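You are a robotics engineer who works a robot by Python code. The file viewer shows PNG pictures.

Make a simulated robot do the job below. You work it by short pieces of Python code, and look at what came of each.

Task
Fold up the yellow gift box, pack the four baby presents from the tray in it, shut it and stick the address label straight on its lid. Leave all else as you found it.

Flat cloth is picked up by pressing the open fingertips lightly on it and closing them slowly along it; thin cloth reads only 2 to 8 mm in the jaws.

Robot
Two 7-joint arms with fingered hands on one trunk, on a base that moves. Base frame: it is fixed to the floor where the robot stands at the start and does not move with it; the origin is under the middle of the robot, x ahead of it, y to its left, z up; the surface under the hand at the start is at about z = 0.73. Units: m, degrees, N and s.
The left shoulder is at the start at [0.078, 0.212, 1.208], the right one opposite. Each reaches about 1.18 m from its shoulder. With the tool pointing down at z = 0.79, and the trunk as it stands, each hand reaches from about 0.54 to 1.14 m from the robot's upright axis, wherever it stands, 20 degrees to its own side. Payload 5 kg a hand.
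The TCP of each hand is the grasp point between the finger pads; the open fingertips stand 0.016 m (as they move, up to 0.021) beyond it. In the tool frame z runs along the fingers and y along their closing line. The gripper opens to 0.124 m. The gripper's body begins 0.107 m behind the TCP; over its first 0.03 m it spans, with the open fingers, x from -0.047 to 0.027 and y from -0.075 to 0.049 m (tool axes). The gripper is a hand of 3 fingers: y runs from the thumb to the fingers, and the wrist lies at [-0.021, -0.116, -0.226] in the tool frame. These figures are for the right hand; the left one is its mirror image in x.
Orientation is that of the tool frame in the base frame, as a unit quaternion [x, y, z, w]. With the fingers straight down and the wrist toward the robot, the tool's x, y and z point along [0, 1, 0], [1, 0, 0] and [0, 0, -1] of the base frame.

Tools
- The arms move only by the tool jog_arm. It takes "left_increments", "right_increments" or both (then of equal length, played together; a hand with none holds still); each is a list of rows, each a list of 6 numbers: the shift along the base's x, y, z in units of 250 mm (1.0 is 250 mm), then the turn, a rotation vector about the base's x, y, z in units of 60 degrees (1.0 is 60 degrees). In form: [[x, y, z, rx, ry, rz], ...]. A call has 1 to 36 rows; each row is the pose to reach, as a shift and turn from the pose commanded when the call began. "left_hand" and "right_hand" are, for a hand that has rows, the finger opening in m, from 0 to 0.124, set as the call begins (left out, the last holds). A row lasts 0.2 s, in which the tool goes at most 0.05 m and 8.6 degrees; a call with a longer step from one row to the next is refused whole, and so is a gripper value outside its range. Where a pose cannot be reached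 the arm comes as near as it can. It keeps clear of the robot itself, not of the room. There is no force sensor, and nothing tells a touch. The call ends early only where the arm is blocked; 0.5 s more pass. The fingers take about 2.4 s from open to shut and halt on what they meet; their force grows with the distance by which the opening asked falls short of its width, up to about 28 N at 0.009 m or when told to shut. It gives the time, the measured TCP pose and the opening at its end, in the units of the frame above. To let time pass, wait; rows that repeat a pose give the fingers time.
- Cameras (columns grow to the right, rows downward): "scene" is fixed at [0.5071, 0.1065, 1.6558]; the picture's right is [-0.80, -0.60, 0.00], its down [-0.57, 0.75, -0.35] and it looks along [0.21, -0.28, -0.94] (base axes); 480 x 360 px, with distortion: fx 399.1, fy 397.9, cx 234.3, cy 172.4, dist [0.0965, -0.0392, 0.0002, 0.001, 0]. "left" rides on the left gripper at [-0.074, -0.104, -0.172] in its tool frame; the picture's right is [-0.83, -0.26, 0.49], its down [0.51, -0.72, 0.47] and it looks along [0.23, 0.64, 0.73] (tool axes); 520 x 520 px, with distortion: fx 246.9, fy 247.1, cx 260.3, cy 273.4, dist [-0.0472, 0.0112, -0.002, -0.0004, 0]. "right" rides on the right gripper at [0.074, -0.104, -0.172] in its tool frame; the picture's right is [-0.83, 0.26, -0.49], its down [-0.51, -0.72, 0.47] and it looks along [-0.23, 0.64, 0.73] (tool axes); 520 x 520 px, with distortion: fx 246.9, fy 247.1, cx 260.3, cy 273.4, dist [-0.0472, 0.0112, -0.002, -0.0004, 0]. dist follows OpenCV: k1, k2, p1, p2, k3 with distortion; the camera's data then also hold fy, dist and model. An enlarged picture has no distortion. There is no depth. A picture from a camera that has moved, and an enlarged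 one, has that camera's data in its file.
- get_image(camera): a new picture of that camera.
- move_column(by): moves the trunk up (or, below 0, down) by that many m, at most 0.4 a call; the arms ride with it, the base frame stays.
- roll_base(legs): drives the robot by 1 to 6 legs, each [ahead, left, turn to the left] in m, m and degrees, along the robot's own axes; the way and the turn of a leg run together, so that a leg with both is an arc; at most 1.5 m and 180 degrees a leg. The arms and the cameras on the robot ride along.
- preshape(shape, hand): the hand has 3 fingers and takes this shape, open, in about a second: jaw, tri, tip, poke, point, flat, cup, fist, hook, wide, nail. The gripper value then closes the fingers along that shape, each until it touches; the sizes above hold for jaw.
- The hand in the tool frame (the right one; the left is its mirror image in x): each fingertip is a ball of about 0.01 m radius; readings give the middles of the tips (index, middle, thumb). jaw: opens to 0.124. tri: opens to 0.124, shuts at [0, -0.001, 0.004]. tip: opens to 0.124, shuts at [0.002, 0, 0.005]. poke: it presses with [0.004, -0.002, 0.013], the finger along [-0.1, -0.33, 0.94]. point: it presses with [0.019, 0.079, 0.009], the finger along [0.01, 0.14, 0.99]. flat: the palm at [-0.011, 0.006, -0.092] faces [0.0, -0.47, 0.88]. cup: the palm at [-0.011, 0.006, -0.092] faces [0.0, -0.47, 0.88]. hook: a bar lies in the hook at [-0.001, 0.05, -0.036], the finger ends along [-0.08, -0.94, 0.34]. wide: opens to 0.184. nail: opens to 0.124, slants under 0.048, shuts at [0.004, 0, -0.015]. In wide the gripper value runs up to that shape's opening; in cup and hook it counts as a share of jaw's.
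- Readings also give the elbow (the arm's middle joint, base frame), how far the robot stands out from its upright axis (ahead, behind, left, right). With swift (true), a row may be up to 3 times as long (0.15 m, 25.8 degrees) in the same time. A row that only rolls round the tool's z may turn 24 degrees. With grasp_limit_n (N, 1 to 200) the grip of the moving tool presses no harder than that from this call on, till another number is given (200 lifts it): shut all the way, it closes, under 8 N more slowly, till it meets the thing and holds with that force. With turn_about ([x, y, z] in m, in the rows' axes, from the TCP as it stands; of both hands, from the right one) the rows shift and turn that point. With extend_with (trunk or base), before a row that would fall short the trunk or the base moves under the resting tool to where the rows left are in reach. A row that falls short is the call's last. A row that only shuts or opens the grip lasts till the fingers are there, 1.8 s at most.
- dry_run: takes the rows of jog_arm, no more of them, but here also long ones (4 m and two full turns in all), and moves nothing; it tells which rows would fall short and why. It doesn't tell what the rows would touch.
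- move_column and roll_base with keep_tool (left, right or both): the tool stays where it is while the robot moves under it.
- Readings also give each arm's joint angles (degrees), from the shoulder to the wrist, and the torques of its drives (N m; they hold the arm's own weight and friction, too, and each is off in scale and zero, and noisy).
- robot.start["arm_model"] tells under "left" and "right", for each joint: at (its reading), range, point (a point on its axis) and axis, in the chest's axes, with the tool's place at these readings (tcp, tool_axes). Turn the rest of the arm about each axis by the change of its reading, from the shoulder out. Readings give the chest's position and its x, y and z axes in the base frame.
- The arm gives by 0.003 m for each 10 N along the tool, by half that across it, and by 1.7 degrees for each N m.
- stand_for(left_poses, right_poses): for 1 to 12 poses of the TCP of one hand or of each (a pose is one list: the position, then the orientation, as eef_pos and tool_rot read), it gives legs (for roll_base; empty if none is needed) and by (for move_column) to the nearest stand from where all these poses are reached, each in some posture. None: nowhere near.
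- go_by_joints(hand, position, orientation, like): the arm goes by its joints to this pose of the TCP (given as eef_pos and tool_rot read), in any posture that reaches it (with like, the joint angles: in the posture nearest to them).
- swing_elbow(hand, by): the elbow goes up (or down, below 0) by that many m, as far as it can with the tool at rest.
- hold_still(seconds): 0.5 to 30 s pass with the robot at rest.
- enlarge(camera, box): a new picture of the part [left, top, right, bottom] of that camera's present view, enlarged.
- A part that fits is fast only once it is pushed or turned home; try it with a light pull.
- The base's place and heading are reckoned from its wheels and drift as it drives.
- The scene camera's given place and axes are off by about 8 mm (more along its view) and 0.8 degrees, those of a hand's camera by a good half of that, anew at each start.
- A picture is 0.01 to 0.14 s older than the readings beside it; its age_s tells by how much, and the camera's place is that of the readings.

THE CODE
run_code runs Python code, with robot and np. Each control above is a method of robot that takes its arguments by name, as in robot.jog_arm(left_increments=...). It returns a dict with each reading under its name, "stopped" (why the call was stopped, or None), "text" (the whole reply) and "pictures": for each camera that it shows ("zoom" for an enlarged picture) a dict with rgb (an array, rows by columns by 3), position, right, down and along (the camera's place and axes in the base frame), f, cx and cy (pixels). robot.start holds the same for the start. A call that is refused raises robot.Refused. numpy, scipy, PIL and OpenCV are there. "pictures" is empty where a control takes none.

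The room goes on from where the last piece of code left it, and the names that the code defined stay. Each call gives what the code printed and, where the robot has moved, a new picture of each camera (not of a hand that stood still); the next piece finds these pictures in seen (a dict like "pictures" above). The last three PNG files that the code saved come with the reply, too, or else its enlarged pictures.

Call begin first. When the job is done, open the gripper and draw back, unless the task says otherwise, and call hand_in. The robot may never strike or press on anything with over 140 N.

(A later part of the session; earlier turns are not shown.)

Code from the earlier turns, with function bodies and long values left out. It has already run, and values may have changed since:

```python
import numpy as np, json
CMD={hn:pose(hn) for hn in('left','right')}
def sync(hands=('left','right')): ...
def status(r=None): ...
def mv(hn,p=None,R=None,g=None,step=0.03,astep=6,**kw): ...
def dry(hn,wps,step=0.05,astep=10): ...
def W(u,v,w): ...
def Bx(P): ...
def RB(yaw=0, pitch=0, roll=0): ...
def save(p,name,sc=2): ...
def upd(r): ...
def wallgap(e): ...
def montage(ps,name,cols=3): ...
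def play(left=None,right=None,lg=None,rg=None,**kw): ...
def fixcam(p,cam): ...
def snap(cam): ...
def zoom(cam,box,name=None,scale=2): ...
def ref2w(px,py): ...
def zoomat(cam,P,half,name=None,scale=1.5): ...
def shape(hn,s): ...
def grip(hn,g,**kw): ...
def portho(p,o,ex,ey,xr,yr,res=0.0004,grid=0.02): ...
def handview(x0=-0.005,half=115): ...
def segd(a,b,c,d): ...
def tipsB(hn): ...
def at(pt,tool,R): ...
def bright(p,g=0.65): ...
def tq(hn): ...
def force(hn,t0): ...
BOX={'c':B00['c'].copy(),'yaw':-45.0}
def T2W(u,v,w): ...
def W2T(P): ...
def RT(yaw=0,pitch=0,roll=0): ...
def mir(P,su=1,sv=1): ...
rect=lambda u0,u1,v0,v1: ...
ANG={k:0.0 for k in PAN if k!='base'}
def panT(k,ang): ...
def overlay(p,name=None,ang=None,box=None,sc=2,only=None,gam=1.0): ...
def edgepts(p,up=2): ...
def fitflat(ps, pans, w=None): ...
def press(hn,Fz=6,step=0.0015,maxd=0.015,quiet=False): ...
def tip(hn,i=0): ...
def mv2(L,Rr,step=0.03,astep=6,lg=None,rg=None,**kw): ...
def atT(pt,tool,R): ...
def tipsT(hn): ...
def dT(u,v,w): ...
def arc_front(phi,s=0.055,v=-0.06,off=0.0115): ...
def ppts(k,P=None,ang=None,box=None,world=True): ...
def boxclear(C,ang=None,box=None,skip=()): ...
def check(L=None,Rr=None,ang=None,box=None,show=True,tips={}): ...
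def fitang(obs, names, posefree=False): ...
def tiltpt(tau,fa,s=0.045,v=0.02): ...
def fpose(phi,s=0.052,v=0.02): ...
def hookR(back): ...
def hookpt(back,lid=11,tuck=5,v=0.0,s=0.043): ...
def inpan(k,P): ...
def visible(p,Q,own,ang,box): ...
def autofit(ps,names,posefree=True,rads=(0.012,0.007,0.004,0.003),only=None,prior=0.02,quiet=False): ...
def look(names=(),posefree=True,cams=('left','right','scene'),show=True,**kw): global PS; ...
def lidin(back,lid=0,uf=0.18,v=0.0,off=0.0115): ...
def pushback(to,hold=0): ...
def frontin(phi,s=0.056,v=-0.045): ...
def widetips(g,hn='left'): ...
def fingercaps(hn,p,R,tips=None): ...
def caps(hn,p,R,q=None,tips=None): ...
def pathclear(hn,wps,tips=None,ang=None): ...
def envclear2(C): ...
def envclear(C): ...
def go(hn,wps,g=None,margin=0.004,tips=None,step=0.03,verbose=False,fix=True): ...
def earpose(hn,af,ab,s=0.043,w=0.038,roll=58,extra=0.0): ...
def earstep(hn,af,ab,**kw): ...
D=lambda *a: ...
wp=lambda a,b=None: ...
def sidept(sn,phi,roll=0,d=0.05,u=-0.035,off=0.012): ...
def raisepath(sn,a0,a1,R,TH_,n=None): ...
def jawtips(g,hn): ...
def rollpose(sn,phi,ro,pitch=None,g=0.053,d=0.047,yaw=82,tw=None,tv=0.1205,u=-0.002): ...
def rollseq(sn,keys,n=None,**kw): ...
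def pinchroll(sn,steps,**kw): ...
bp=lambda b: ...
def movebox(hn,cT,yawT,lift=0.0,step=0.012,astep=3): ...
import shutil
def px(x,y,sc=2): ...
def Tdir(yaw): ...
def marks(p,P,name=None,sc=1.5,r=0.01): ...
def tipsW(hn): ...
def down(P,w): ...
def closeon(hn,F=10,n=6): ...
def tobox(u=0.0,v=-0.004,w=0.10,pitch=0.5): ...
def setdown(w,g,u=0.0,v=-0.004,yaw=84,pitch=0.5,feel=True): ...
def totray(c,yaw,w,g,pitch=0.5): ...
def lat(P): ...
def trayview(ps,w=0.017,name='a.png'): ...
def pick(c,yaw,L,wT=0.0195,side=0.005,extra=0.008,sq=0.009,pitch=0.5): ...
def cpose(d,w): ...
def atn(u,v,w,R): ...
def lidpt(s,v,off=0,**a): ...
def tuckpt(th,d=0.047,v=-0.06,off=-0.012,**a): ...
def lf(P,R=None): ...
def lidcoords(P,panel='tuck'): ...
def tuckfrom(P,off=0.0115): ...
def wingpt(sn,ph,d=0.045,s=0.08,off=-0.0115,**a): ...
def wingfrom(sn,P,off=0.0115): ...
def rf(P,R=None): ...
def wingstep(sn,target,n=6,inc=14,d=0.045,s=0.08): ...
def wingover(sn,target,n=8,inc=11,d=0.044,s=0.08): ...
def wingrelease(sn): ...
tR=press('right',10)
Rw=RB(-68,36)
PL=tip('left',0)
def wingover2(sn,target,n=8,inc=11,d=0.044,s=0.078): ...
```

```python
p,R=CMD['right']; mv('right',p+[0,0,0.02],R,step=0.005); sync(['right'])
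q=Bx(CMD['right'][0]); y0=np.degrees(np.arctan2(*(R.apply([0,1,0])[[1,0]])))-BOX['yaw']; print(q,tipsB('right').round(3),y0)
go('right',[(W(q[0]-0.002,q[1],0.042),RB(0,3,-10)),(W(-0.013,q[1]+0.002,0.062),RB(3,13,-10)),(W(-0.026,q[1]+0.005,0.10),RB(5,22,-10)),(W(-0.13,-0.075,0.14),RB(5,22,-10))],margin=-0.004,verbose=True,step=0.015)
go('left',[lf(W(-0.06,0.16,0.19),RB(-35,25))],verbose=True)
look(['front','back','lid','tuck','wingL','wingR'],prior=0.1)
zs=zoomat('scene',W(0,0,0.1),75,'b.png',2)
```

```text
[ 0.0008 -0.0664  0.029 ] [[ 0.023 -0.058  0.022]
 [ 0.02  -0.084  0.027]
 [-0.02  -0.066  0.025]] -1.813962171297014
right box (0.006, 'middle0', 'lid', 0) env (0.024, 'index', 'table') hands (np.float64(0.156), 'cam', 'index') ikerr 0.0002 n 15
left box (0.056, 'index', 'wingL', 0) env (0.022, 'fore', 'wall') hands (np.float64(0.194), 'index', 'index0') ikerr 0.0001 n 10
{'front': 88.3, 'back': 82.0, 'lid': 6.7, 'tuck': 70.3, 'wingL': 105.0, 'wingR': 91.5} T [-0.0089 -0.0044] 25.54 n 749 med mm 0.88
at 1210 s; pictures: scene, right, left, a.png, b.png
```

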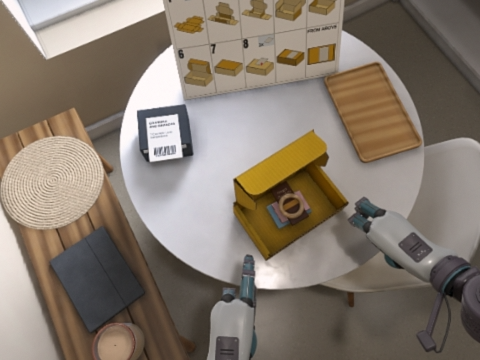

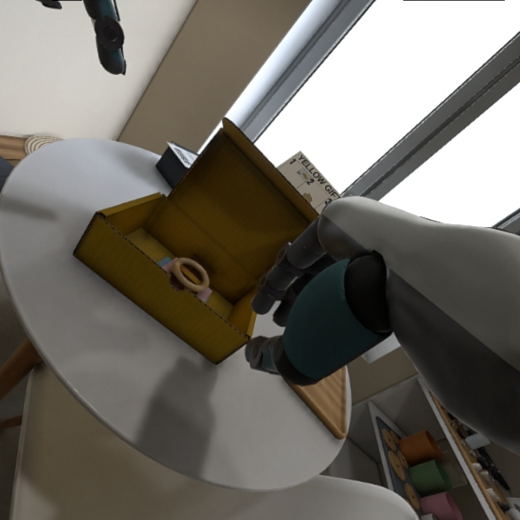

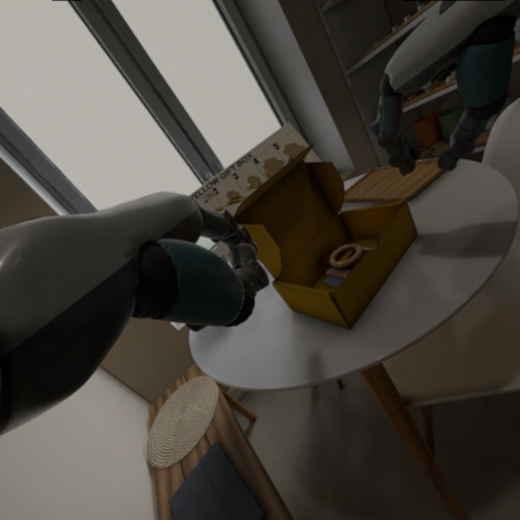

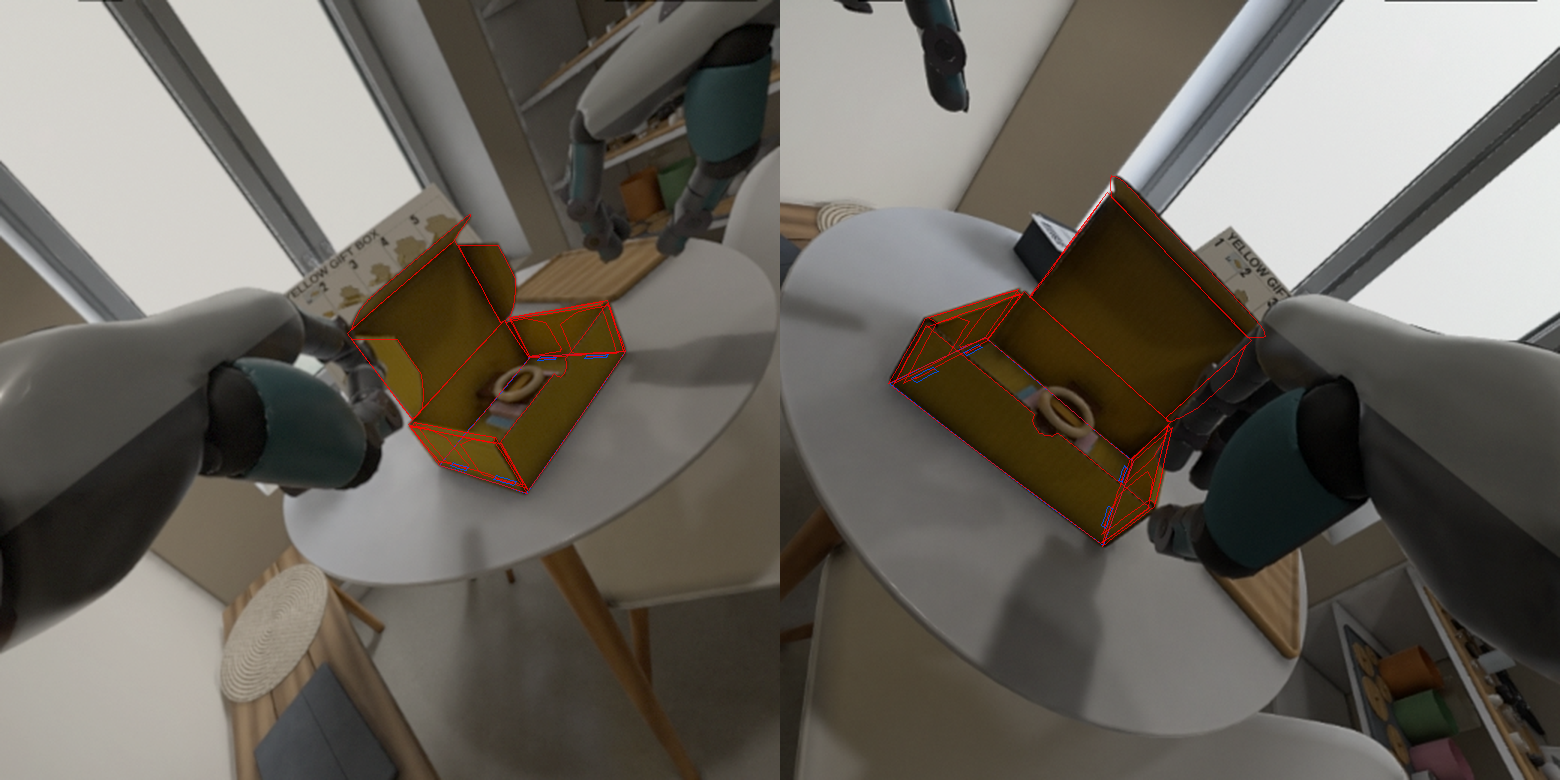

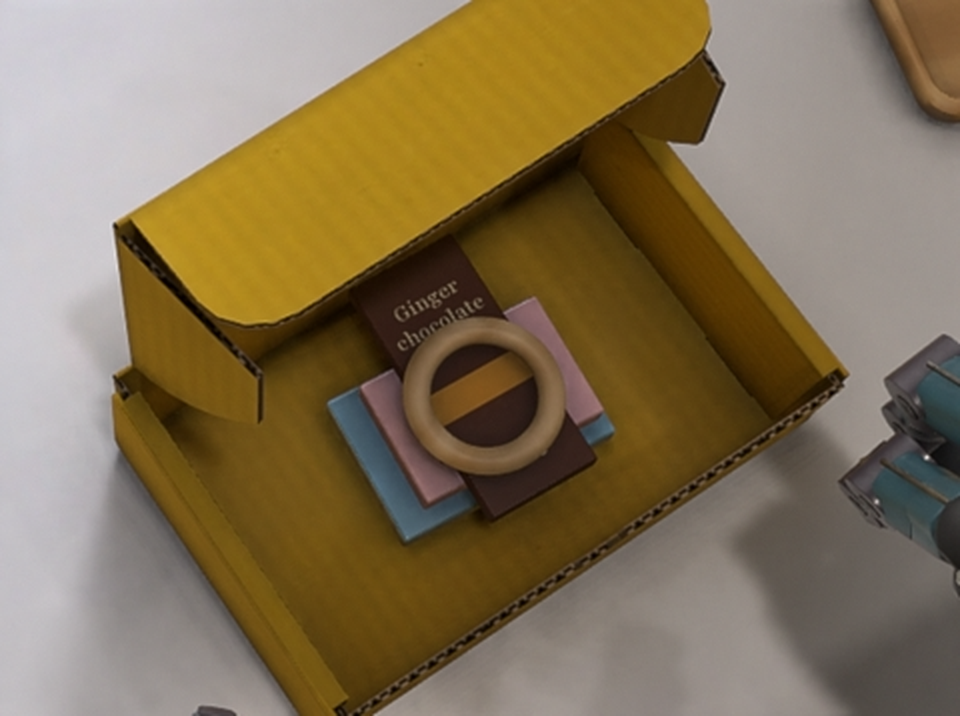

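```python
def vpose(al,th,d=0.042,sf=0.012,v=-0.025,back=None,g=None):
    b=dict(ANG); 
    if back is not None: b['back']=back
    b['lid']=180-al-b['back']; b['tuck']=th
    F=ppts('lid',[(0.264-sf,v,-0.0118)],b)[0]; Tm=ppts('tuck',[(0.264+d,v,-0.0118)],b)[0]
    if g is not None:
        for it in range(6):
            d+=(g+0.0204-np.linalg.norm(F-Tm))*1.05; Tm=ppts('tuck',[(0.264+d,v,-0.0118)],b)[0]
    y=Bx(F)-Bx(Tm); gap=np.linalg.norm(y)-0.0204
    pitch=np.degrees(np.arctan2(y[2],y[0]))+1.5; R=RB(0,pitch); t=jawtips(gap,'right')
    fm=(t[0]+t[1])/2; fm[0]=0
    return F-R.apply(fm),R,gap,t,b,d,pitch
for al,th in [(91,66),(85,88),(70,90),(55,88),(40,92),(30,103),(24,103)]:
    p,R,g,t,b,d,pit=vpose(al,th,back=84 if al>88 else 90,g=0.037,sf=np.interp(al,[30,85],[0.022,0.013])); print(al,th,'d',round(d,3),'pitch',round(pit),Bx(p).round(3)); check(Rr=(p,R),ang=b,tips={'right':t})
p,R,g,t,b,d,pit=vpose(91,66,g=0.037,sf=0.013)
print(dry('right',[(W(-0.05,-0.05,0.27),RB(0,-5)),(p-0.04*R.apply([0,0,1]),R),(p,R)]))
```

```text
91 66 d 0.038 pitch -43 [ 0.07  -0.025  0.209]
  left env 0.019 fore/wall box [(0.124, 'index0', 'tuck'), (0.158, 'middle0', 'tuck')]
  right q=[118, -15, -79, 16, 80, -96, 22] elbz=1.18 env 0.214 palm/dispenser box [(0.049, 'index0', 'lid'), (0.055, 'middle0', 'lid')] | hands 0.194 ('index', 'thumb')
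85 88 d 0.04 pitch -21 [ 0.044 -0.025  0.201]
  left env 0.019 fore/wall box [(0.113, 'index0', 'tuck'), (0.144, 'middle0', 'tuck')]
  right q=[113, 8, -79, 68, 67, -86, 50] elbz=1.14 env 0.254 palm/dispenser box [(0.045, 'index0', 'lid'), (0.051, 'middle0', 'lid')] | hands 0.178 ('index', 'thumb')
70 90 d 0.039 pitch -7 [ 0.011 -0.025  0.189]
  left env 0.019 fore/wall box [(0.106, 'index0', 'tuck'), (0.132, 'middle0', 'tuck')]
  right q=[111, 15, -81, 87, 53, -82, 63] elbz=1.12 env 0.247 fore/chair box [(0.044, 'index0', 'lid'), (0.051, 'middle0', 'lid')] | hands 0.153 ('index0', 'cam')
55 88 d 0.037 pitch 4 [-0.016 -0.025  0.171]
  left env 0.019 fore/wall box [(0.109, 'index0', 'lid'), (0.132, 'middle0', 'tuck')]
  right q=[108, 19, -84, 99, 40, -81, 73] elbz=1.10 env 0.222 fore/chair box [(0.045, 'index0', 'lid'), (0.052, 'middle0', 'lid')] | hands 0.136 ('index0', 'cam')
40 92 d 0.036 pitch 19 [-0.037 -0.025  0.144]
  left env 0.019 fore/wall box [(0.111, 'index0', 'lid'), (0.131, 'middle0', 'lid')]
  right q=[104, 22, -89, 109, 18, -80, 83] elbz=1.06 env 0.172 fore/chair box [(0.044, 'index0', 'lid'), (0.052, 'middle0', 'lid')] | hands 0.138 ('palm', 'cam')
30 103 d 0.038 pitch 36 [-0.046 -0.025  0.121]
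  left env 0.019 fore/wall box [(0.121, 'index0', 'lid'), (0.135, 'middle0', 'lid')]
  right q=[99, 23, -96, 112, -7, -81, 93] elbz=1.02 env 0.101 fore/chair box [(0.041, 'index0', 'lid'), (0.049, 'middle0', 'lid')] | hands 0.149 ('index', 'palm')
24 103 d 0.038 pitch 42 [-0.051 -0.025  0.109]
  left env 0.019 fore/wall box [(0.129, 'index0', 'lid'), (0.141, 'middle0', 'lid')]
  right q=[97, 23, -98, 111, -17, -82, 96] elbz=1.01 env 0.070 fore/chair box [(0.041, 'index0', 'lid'), (0.049, 'middle0', 'lid')] | hands 0.149 ('index', 'palm')
right hand would fall short: row 8 (row 8: the arm is stretched; short by 0.014 m and 3.0 degrees; another posture of the arm reaches the last pose; with extend_with the robot looks for a place from which the rows are in reach)
right fingertips at the last pose, as now bent (base frame): [[0.643, -0.203, 0.922], [0.634, -0.227, 0.922], [0.612, -0.202, 0.951]]
at 1210 s; pictures: scene
```

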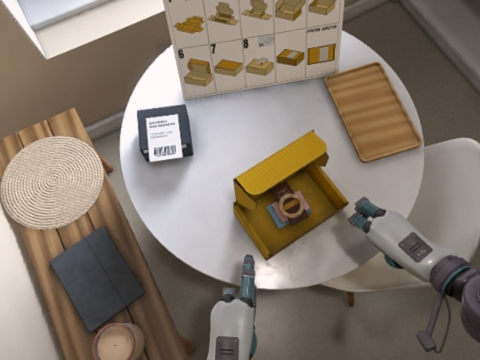

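```python
r=upd(robot.swing_elbow(hand='left',by=-0.06)); print(r['stopped'],wallgap(r['left_elbow'])); sync(['left'])
def vp(al,th,**k): return vpose(al,th,g=0.037,sf=float(np.interp(al,[30,85],[0.022,0.014])),**k)
p,R,g,t,b,d,pit=vp(89,88,back=86)
grip('right',0.037)
go('right',[(W(-0.10,-0.05,0.25),RB(0,5)),(p+D(0.003,0,0.05),R)],verbose=True)
mv('right',p+D(0.002,0,0.015),R,step=0.01)
play(right=[vp(a,88,back=bk)[:2] for a,bk in [(88,87),(85,88),(82,90),(79,91),(76,91),(73,91),(70,91),(68,91)]])
ANG.update(back=91,lid=21,tuck=88)
look(['back','lid','tuck','wingR'],prior=0.1); status()
zl=zoomat('left',W(0.04,-0.1,0.08),45); save(bright(zl),'b.png',2)
```

```text
None 0.20391720000000002
gap 0.0362 [[0.0086, 0.0276, 0.0058], [-0.0164, 0.028, 0.005], [-0.0011, -0.0293, 0.0033]]
right box (0.007, 'index', 'tuck', 14) env (0.129, 'thumb', 'table') hands (np.float64(0.182), 'index', 'index') ikerr 0.0 n 19
{'back': 74.9, 'lid': 52.3, 'tuck': 59.8, 'wingR': 58.7} T [0.0013 0.0008] 24.48 n 411 med mm 0.9
left [0.5367 0.0793 0.8893] err [-0.0019 -0.0004  0.0001] aerr [0. 0. 0.] gap 0.1188 q [20.0, 62.5, 7.3, 123.7, 65.4, -39.4, -0.4] elb [0.162  0.5932 0.9729] wallgap 0.205
right [ 0.565  -0.1844  0.9233] err [-0.0022  0.003   0.0043] aerr [ 0.4 -0.8 -0.1] gap 0.0377 q [110.1, 15.2, -80.2, 88.7, 53.0, -82.6, 63.8] elb [ 0.1321 -0.4563  1.1155] wallgap 1.168
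t 1218.8 stopped None
at 1219 s; pictures: scene, right, a.png, b.png
```

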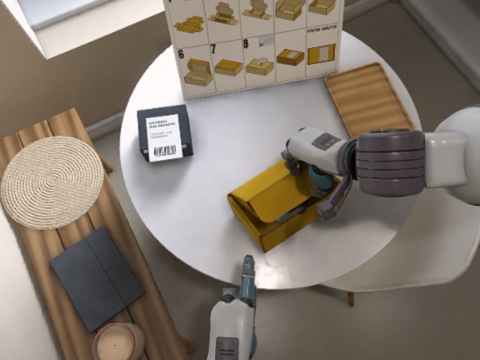

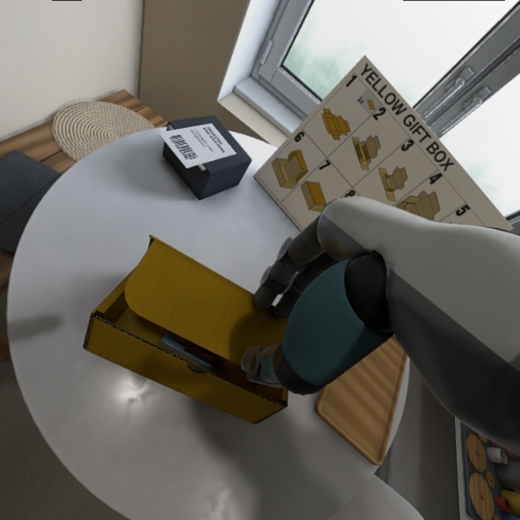

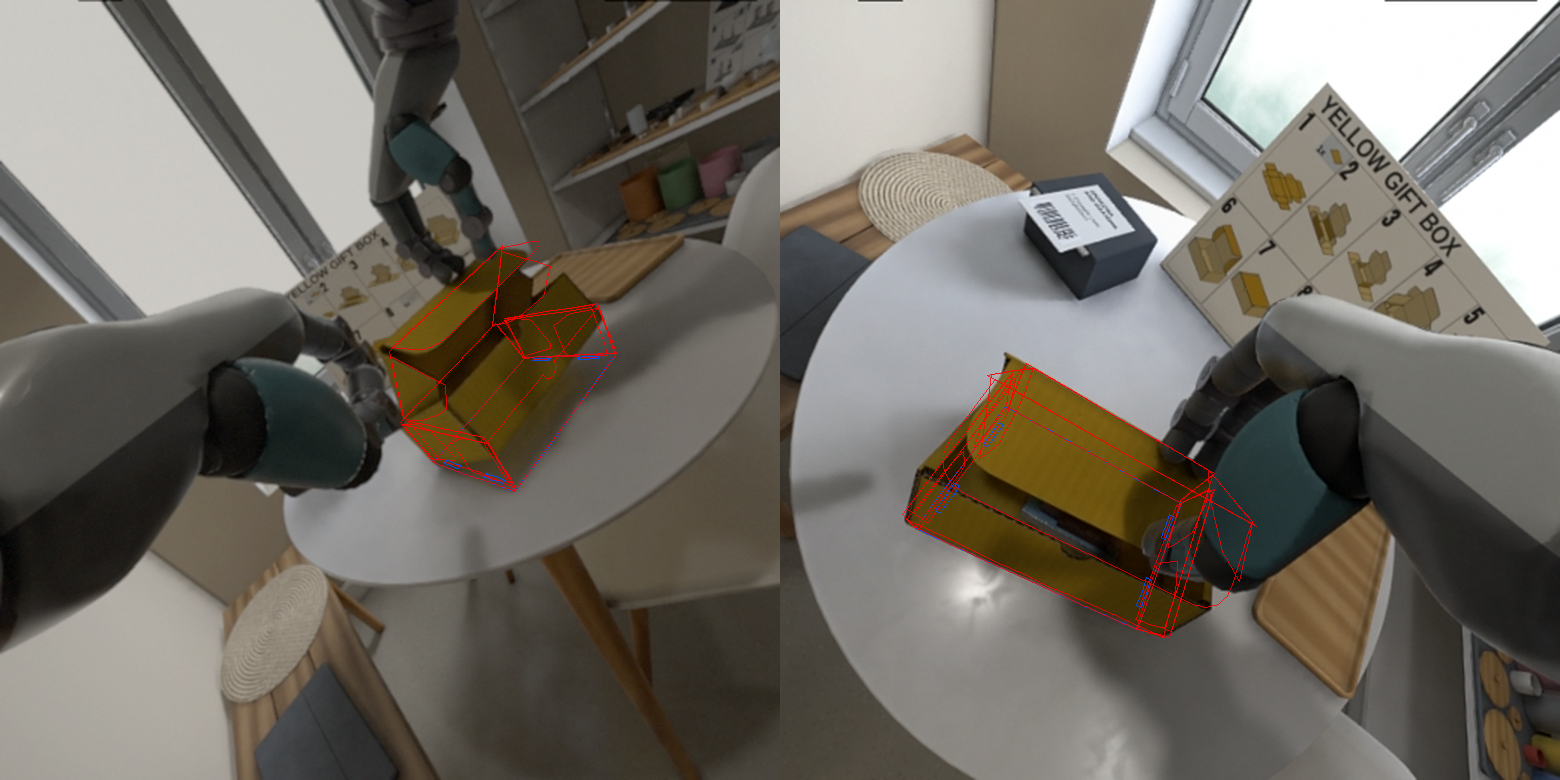

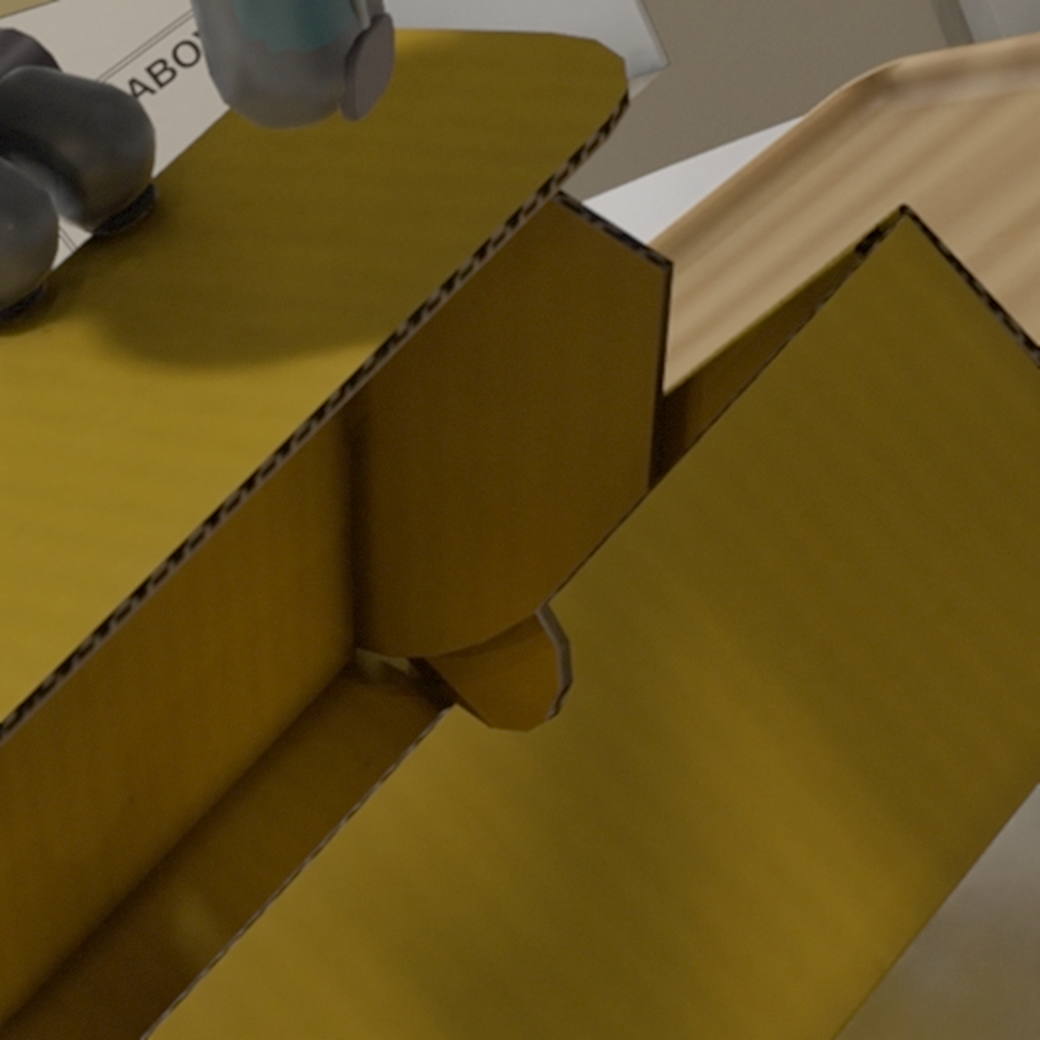

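```python
print(tipsB('right').round(4))
zs=zoomat('scene',W(0,0,0.1),75); zl=zoomat('left',W(0,0,0.1),130); montage([zs,bright(zl)],'b.png',2)
sync(['right']); p,R=CMD['right']
play(right=[(p+D(0.0008*k,0,0.0012*k),R) for k in range(1,31)])
p,R=CMD['right']; mv('right',p+D(0,0,0.03),R,step=0.005)
zs=zoomat('scene',W(0,0,0.1),75); zl=zoomat('left',W(0,0,0.1),130); montage([zs,bright(zl)],'a.png',2)
```

```text
[[ 0.0184 -0.0136  0.184 ]
 [ 0.0202 -0.0378  0.183 ]
 [-0.0374 -0.0243  0.1912]]
at 1227 s; pictures: scene, right, b.png, a.png
```

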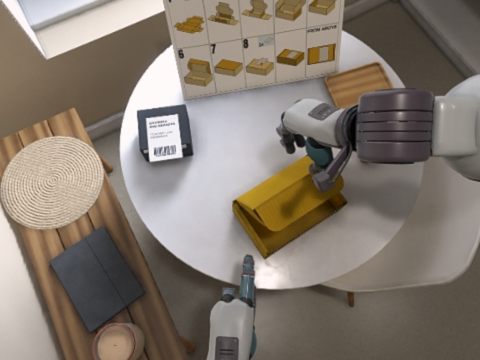

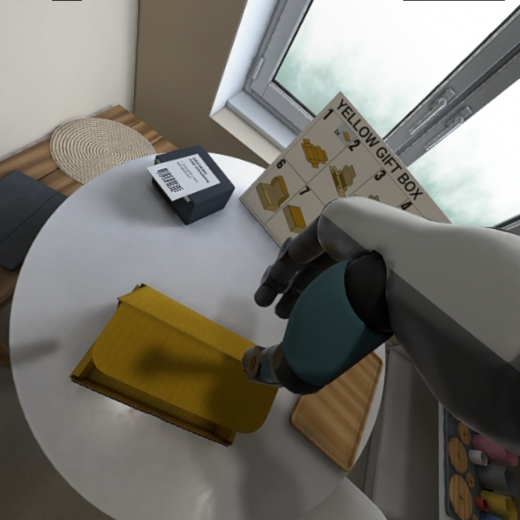

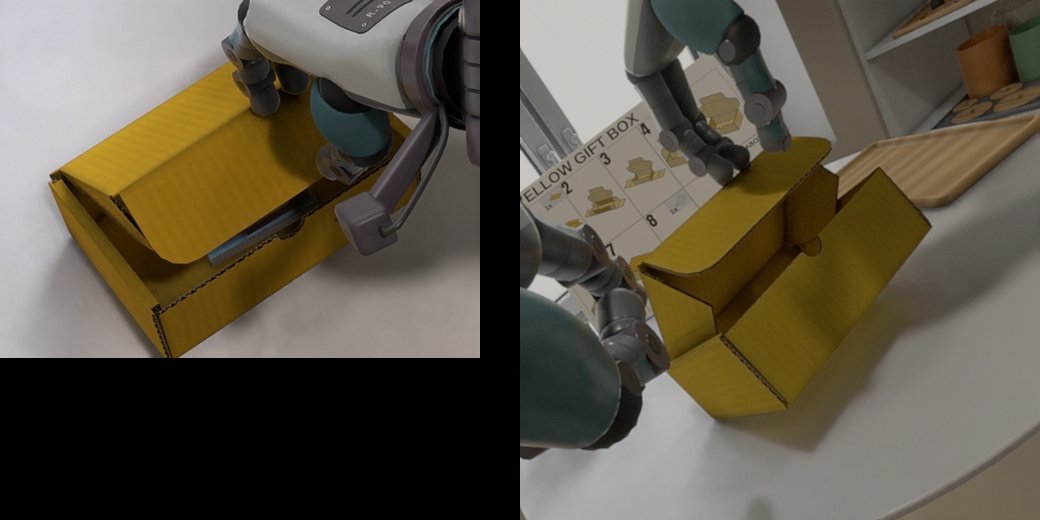

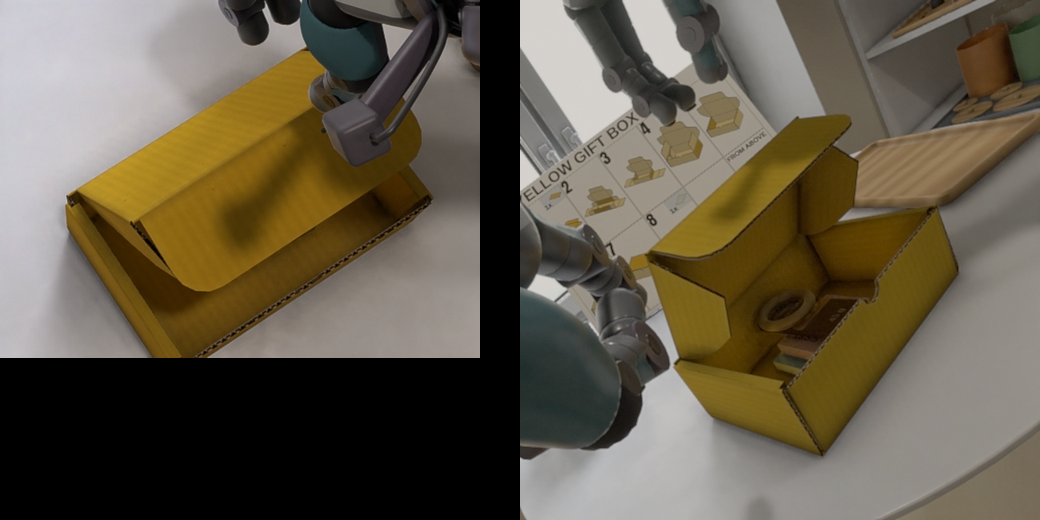

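```python
BOX['c']=T2W(-0.0089,-0.0044,0); BOX['yaw']=-45+25.5; ANG.update(back=84,lid=32,tuck=73,wingL=104,wingR=92,front=88)
look(['back','lid','tuck'],prior=0.03,show=False,rads=(0.02,0.012,0.007,0.004))
look(['front','back','lid','tuck','wingL','wingR'],prior=0.1)
zl=zoomat('left',W(0.02,-0.03,0.07),70); save(bright(zl,0.55),'b.png',2)
```

```text
{'back': 86.2, 'lid': 33.2, 'tuck': 73.2} T [-0.0066 -0.0027] 24.49 n 577 med mm 0.67
{'front': 88.0, 'back': 87.1, 'lid': 31.9, 'tuck': 74.2, 'wingL': 104.2, 'wingR': 96.0} T [-0.0067 -0.0026] 24.46 n 578 med mm 0.51
at 1227 s; pictures: a.png, b.png
```

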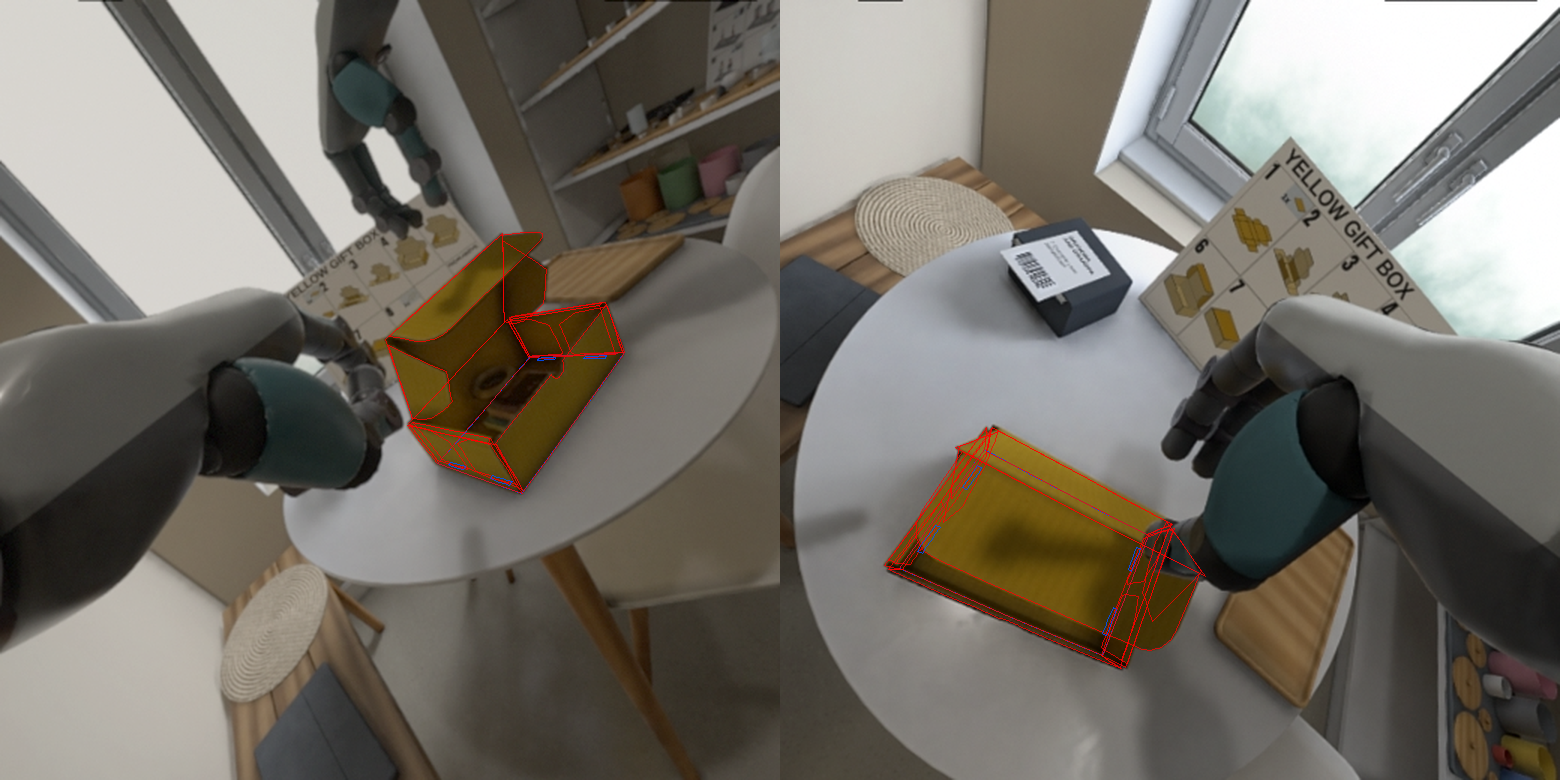

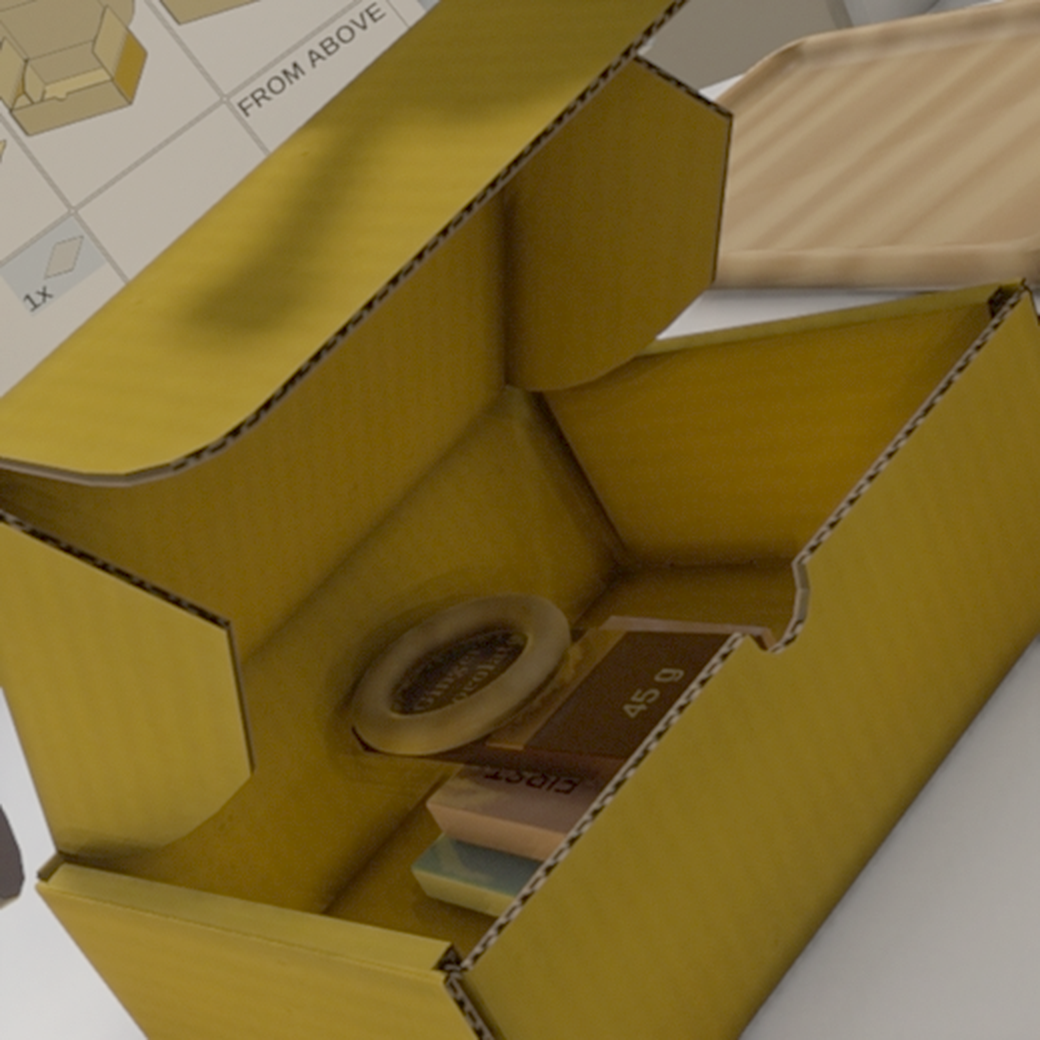

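```python
GV=0.040
def vp(al,th,sf=None,**k): return vpose(al,th,g=GV,sf=sf or float(np.interp(al,[42,61],[0.028,0.02])),v=-0.005,**k)
grip('right',GV)
p,R,g,t,b,d,pit=vp(67,62); print(d,pit)
go('right',[(p+D(0.008,0,0.035),R),(p,R)],verbose=True,margin=0.0)
play(right=[vp(a,th,back=bk)[:2] for a,th,bk in [(64,62,87),(61,63,87),(58,64,88),(55,65,89),(52,66,90),(49,66,90),(46,66,90),(43,66,90)]])
ANG.update(back=90,lid=47,tuck=74)
look(['front','back','lid','tuck'],prior=0.1); status(); print(tipsB('right').round(4))
```

```text
gap 0.0388 [[0.0079, 0.0287, 0.0049], [-0.0145, 0.0287, 0.0058], [0.0, -0.0303, 0.0042]]
0.03565377840832537 -26.829169549335003
right box (0.01, 'middle', 'lid', 6) env (0.163, 'middle', 'table') hands (np.float64(0.15), 'thumb', 'index') ikerr 0.0001 n 7
{'front': 87.0, 'back': 89.2, 'lid': 48.8, 'tuck': 74.0} T [-0.0046 -0.0029] 24.2 n 415 med mm 0.69
left [0.5385 0.0796 0.8893] err [-0.0001 -0.0001  0.0001] aerr [0. 0. 0.] gap 0.1188 q [20.0, 62.4, 7.2, 123.6, 65.3, -39.3, -0.4] elb [0.1604 0.5899 0.974 ] wallgap 0.208
right [ 0.5418 -0.1568  0.8896] err [-0.0018 -0.0001  0.0013] aerr [ 0.3  0.2 -0.2] gap 0.0394 q [107.8, 14.5, -81.9, 91.9, 50.9, -84.4, 68.8] elb [ 0.1359 -0.4508  1.0971] wallgap 1.161
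t 1231.6 stopped None
[[-0.004   0.0032  0.1493]
 [-0.0024 -0.02    0.1489]
 [-0.0635 -0.0045  0.1586]]
at 1232 s; pictures: scene, right, a.png
```

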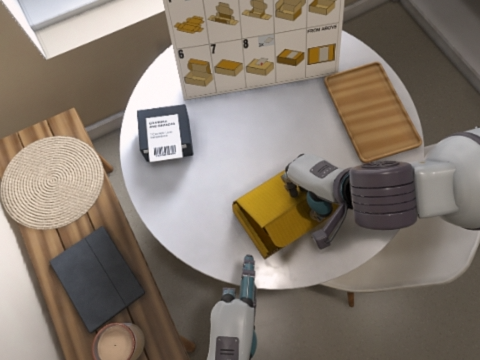

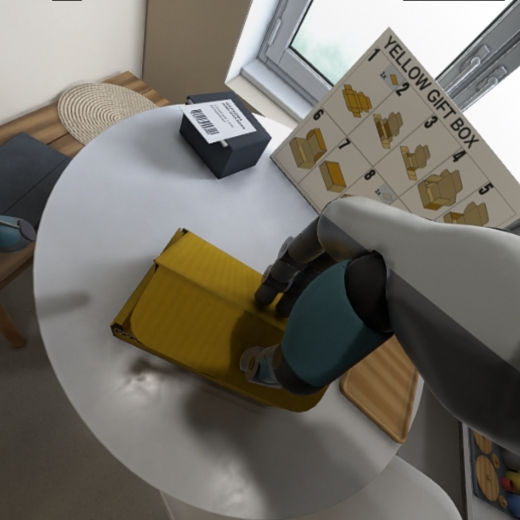

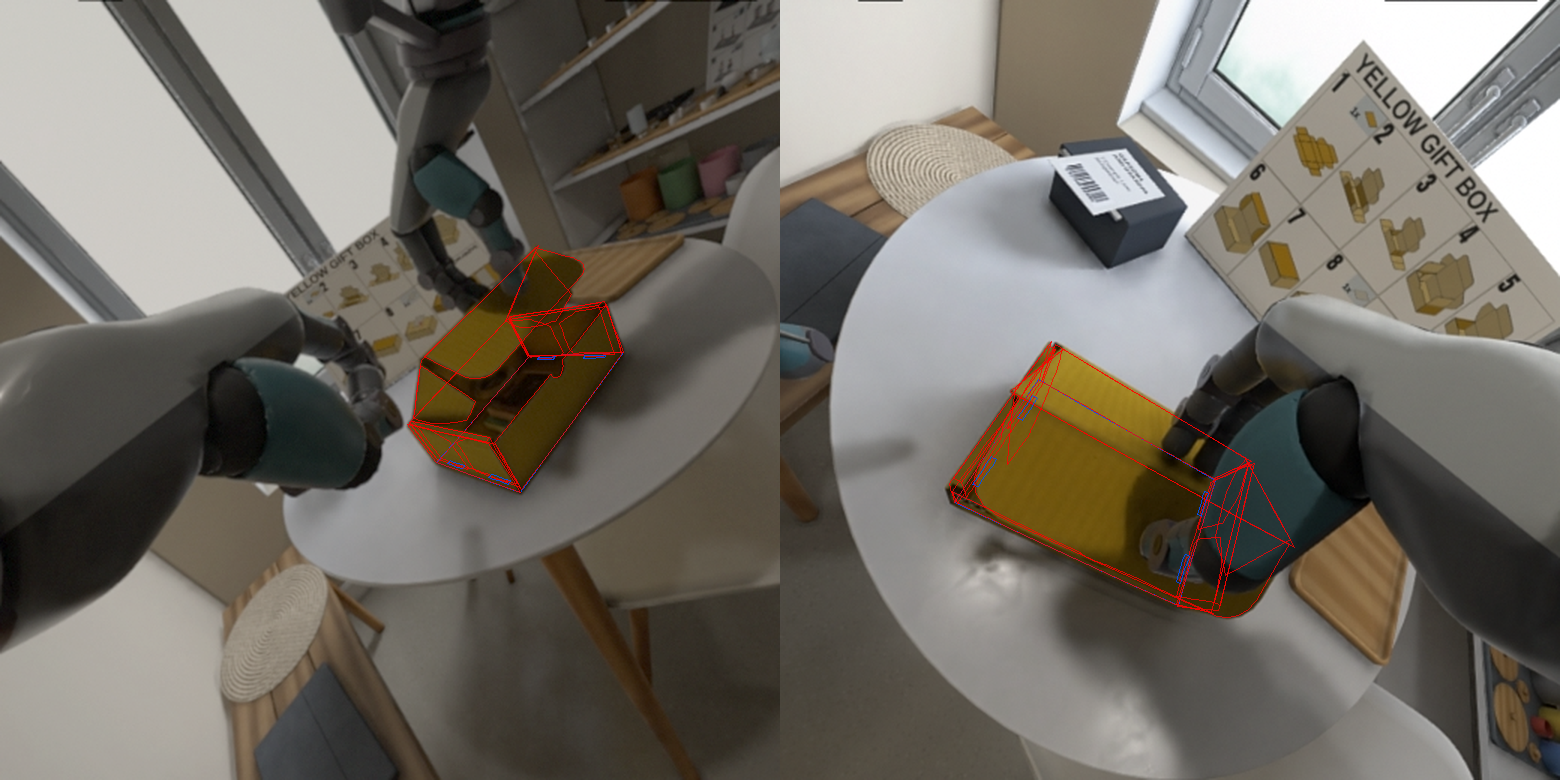

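```python
shape('left','jaw'); sync(['left']); grip('left',0.07)
Rs=RB(-85,0,-12)
LW=[(W(-0.05,0.2,0.17),RB(-55,10)),(W(0.08,0.17,0.12),RB(-80,5,-5)),(W(0.115,0.06,0.10),Rs),(W(0.105,0.01,0.055),Rs),(W(0.092,0.01,0.05),Rs)]
print(pathclear('left',LW)); check(L=LW[-1]); print(dry('left',LW))
```

```text
jaw [[-0.0095, 0.0679, 0.0047], [0.0154, 0.067, 0.0052], [-0.0013, -0.0679, 0.0037]] 0.1171 None
gap 0.0687 [[-0.0076, 0.0443, 0.0054], [0.0156, 0.0452, 0.0049], [-0.0006, -0.0449, 0.0041]]
((0.007, 'thumb', 'back', 29), (0.03, 'middle', 'table'), (np.float64(0.04), 'fore', 'cam'), np.float64(0.00011590775284504738), 30)
  left q=[92, 23, -45, 46, 87, -87, -62] elbz=1.00 env 0.126 palm/table box [(0.027, 'index0', 'back'), (0.031, 'thumb0', 'lid')]
  right env 0.224 fore/chair box [(0.051, 'index0', 'lid'), (0.056, 'middle0', 'lid')] | hands 0.040 ('palm', 'middle0')
every row is in reach
left fingertips at the last pose, as now bent (base frame): [[0.641, -0.227, 0.778], [0.664, -0.234, 0.773], [0.673, -0.143, 0.778]]
at 1234 s; pictures: scene, left
```

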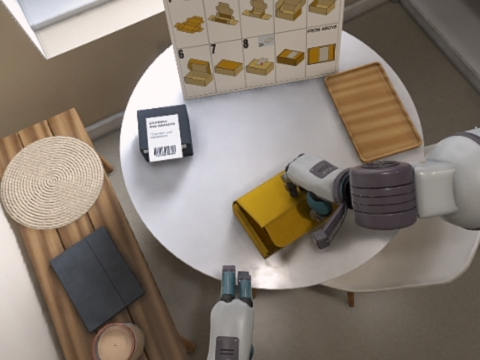

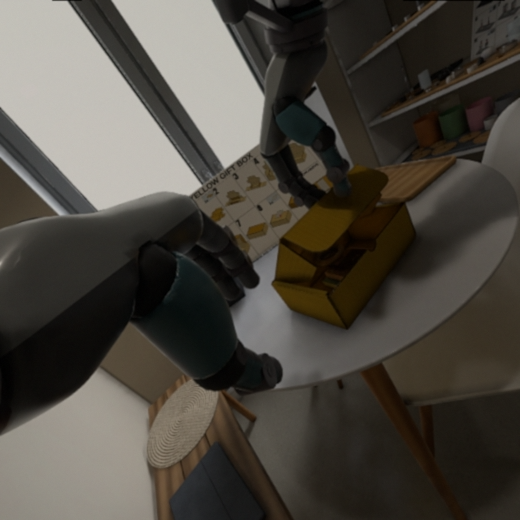

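```python
go('left',LW,verbose=True); print(tipsB('left').round(4))
for al,th in [(40,85),(36,104),(26,104),(20,100)]:
    p,R,g,t,b,d,pit=vp(al,th,back=90); print(al,th,round(d,3),round(pit)); check(Rr=(p,R),ang=b)
look(['front','back','lid','tuck'],prior=0.1); print(tipsB('left').round(4))
```

```text
left box (0.007, 'thumb', 'back', 29) env (0.03, 'middle', 'table') hands (np.float64(0.04), 'fore', 'cam') ikerr 0.0001 n 30
[[ 0.0882 -0.0357  0.0461]
 [ 0.1113 -0.0342  0.0419]
 [ 0.0871  0.0538  0.0463]]
40 85 0.032 7
  left env 0.126 palm/table box [(0.027, 'index0', 'back'), (0.032, 'thumb0', 'back')]
  right q=[106, 17, -86, 101, 34, -81, 78] elbz=1.08 env 0.201 fore/chair box [(0.048, 'index0', 'lid'), (0.054, 'thumb0', 'tuck')] | hands 0.042 ('fore', 'cam')
36 104 0.039 26
  left env 0.126 palm/table box [(0.027, 'index0', 'back'), (0.032, 'thumb0', 'back')]
  right q=[103, 19, -93, 107, 9, -81, 89] elbz=1.05 env 0.149 fore/chair box [(0.041, 'index0', 'tuck'), (0.05, 'middle0', 'tuck')] | hands 0.045 ('fore', 'cam')
26 104 0.039 36
  left env 0.126 palm/table box [(0.027, 'index0', 'back'), (0.032, 'thumb0', 'back')]
  right q=[100, 19, -98, 109, -7, -83, 95] elbz=1.03 env 0.101 fore/chair box [(0.041, 'index0', 'tuck'), (0.05, 'middle0', 'tuck')] | hands 0.063 ('fore', 'cam')
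20 100 0.037 38
  left env 0.126 palm/table box [(0.027, 'index0', 'back'), (0.032, 'thumb0', 'back')]
  right q=[99, 19, -99, 109, -11, -84, 97] elbz=1.02 env 0.083 fore/chair box [(0.043, 'index0', 'tuck'), (0.051, 'middle0', 'lid')] | hands 0.074 ('fore', 'cam')
{'front': 90.1, 'back': 91.1, 'lid': 44.4, 'tuck': 76.8} T [-0.0082 -0.0045] 24.38 n 192 med mm 0.63
[[ 0.0921 -0.036   0.0461]
 [ 0.1152 -0.0346  0.0419]
 [ 0.0912  0.0535  0.0463]]
at 1238 s; pictures: scene, left, a.png
```

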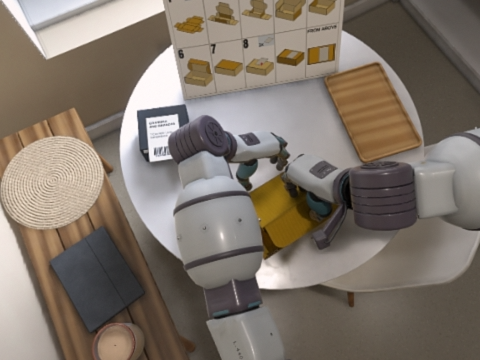

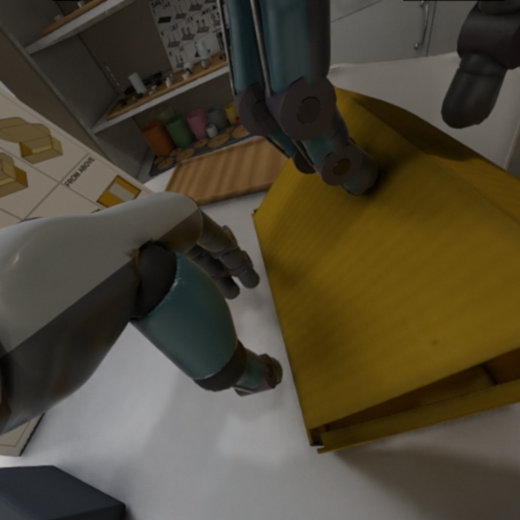

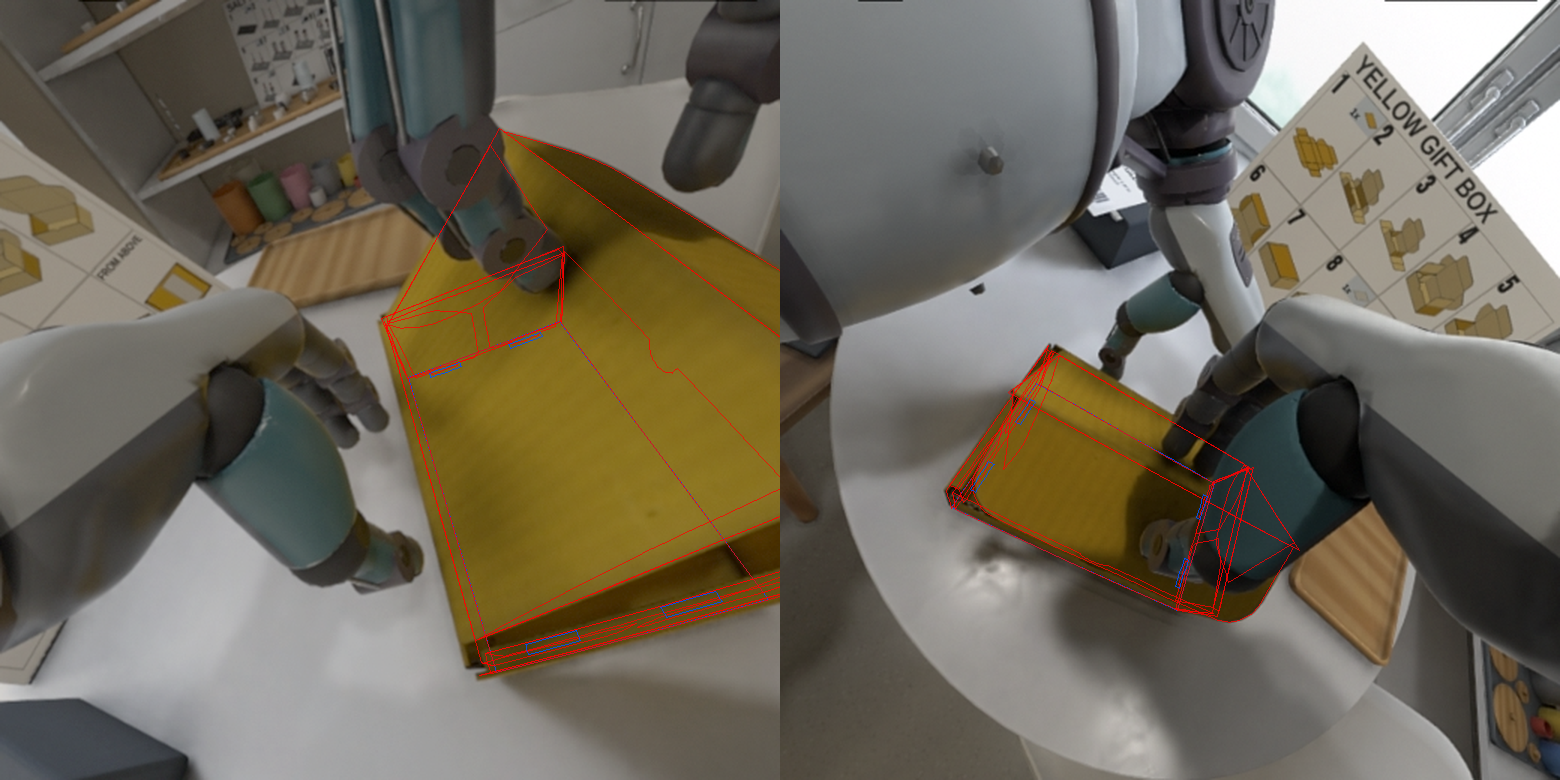

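```python
BOX['c']=T2W(-0.0052,-0.003,0); BOX['yaw']=-45+24.3; ANG.update(back=89.5,lid=48.3,tuck=74,front=87.5)
p,R=CMD['left']; mv('left',p+D(-0.009,0,0),R,step=0.003); print(tipsB('left').round(4))
play(right=[vp(a,th,back=89.5)[:2] for a,th in [(42,70),(41.5,75),(41,80),(40,85),(39,90),(38,95),(37.5,100),(37,104)]])
ANG.update(lid=53.5,tuck=101)
look(['back','lid','tuck','front'],prior=0.2,posefree=False); status(); print(tipsB('right').round(4),tipsB('left').round(4),tuckfrom(tipsW('right')[2]))
zr=zoomat('right',W(-0.06,0.05,0.08),110); save(bright(zr),'b.png',2)
```

```text
[[ 0.0781 -0.0351  0.0463]
 [ 0.1012 -0.0337  0.0421]
 [ 0.0773  0.0544  0.0465]]
{'back': 91.7, 'lid': 53.2, 'tuck': 115.4, 'front': 86.5} T [-0.0052 -0.003 ] 24.3 n 202 med mm 0.92
left [ 0.6532 -0.1837  0.7818] err [-0.0012  0.0001  0.0003] aerr [ 0.2 -0.2  0.1] gap 0.0695 q [89.1, 23.3, -41.2, 50.6, 83.9, -88.0, -60.0] elb [0.3978 0.176  0.984 ] wallgap 0.483
right [ 0.5355 -0.1548  0.8651] err [-0.0022  0.0006  0.0015] aerr [ 0.4  0.3 -0.1] gap 0.0413 q [103.5, 19.1, -92.8, 107.6, 10.8, -81.5, 88.9] elb [ 0.0985 -0.474   1.0571] wallgap 1.198
t 1241.6 stopped None
[[-0.0096  0.0026  0.141 ]
 [-0.0085 -0.0207  0.1426]
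 [-0.0651 -0.0052  0.1176]] [[ 0.0778 -0.0355  0.0464]
 [ 0.1009 -0.0342  0.0422]
 [ 0.0778  0.0549  0.0464]] (100.93550520844526, 0.03438246005939065)
at 1242 s; pictures: scene, right, left, a.png, b.png
```

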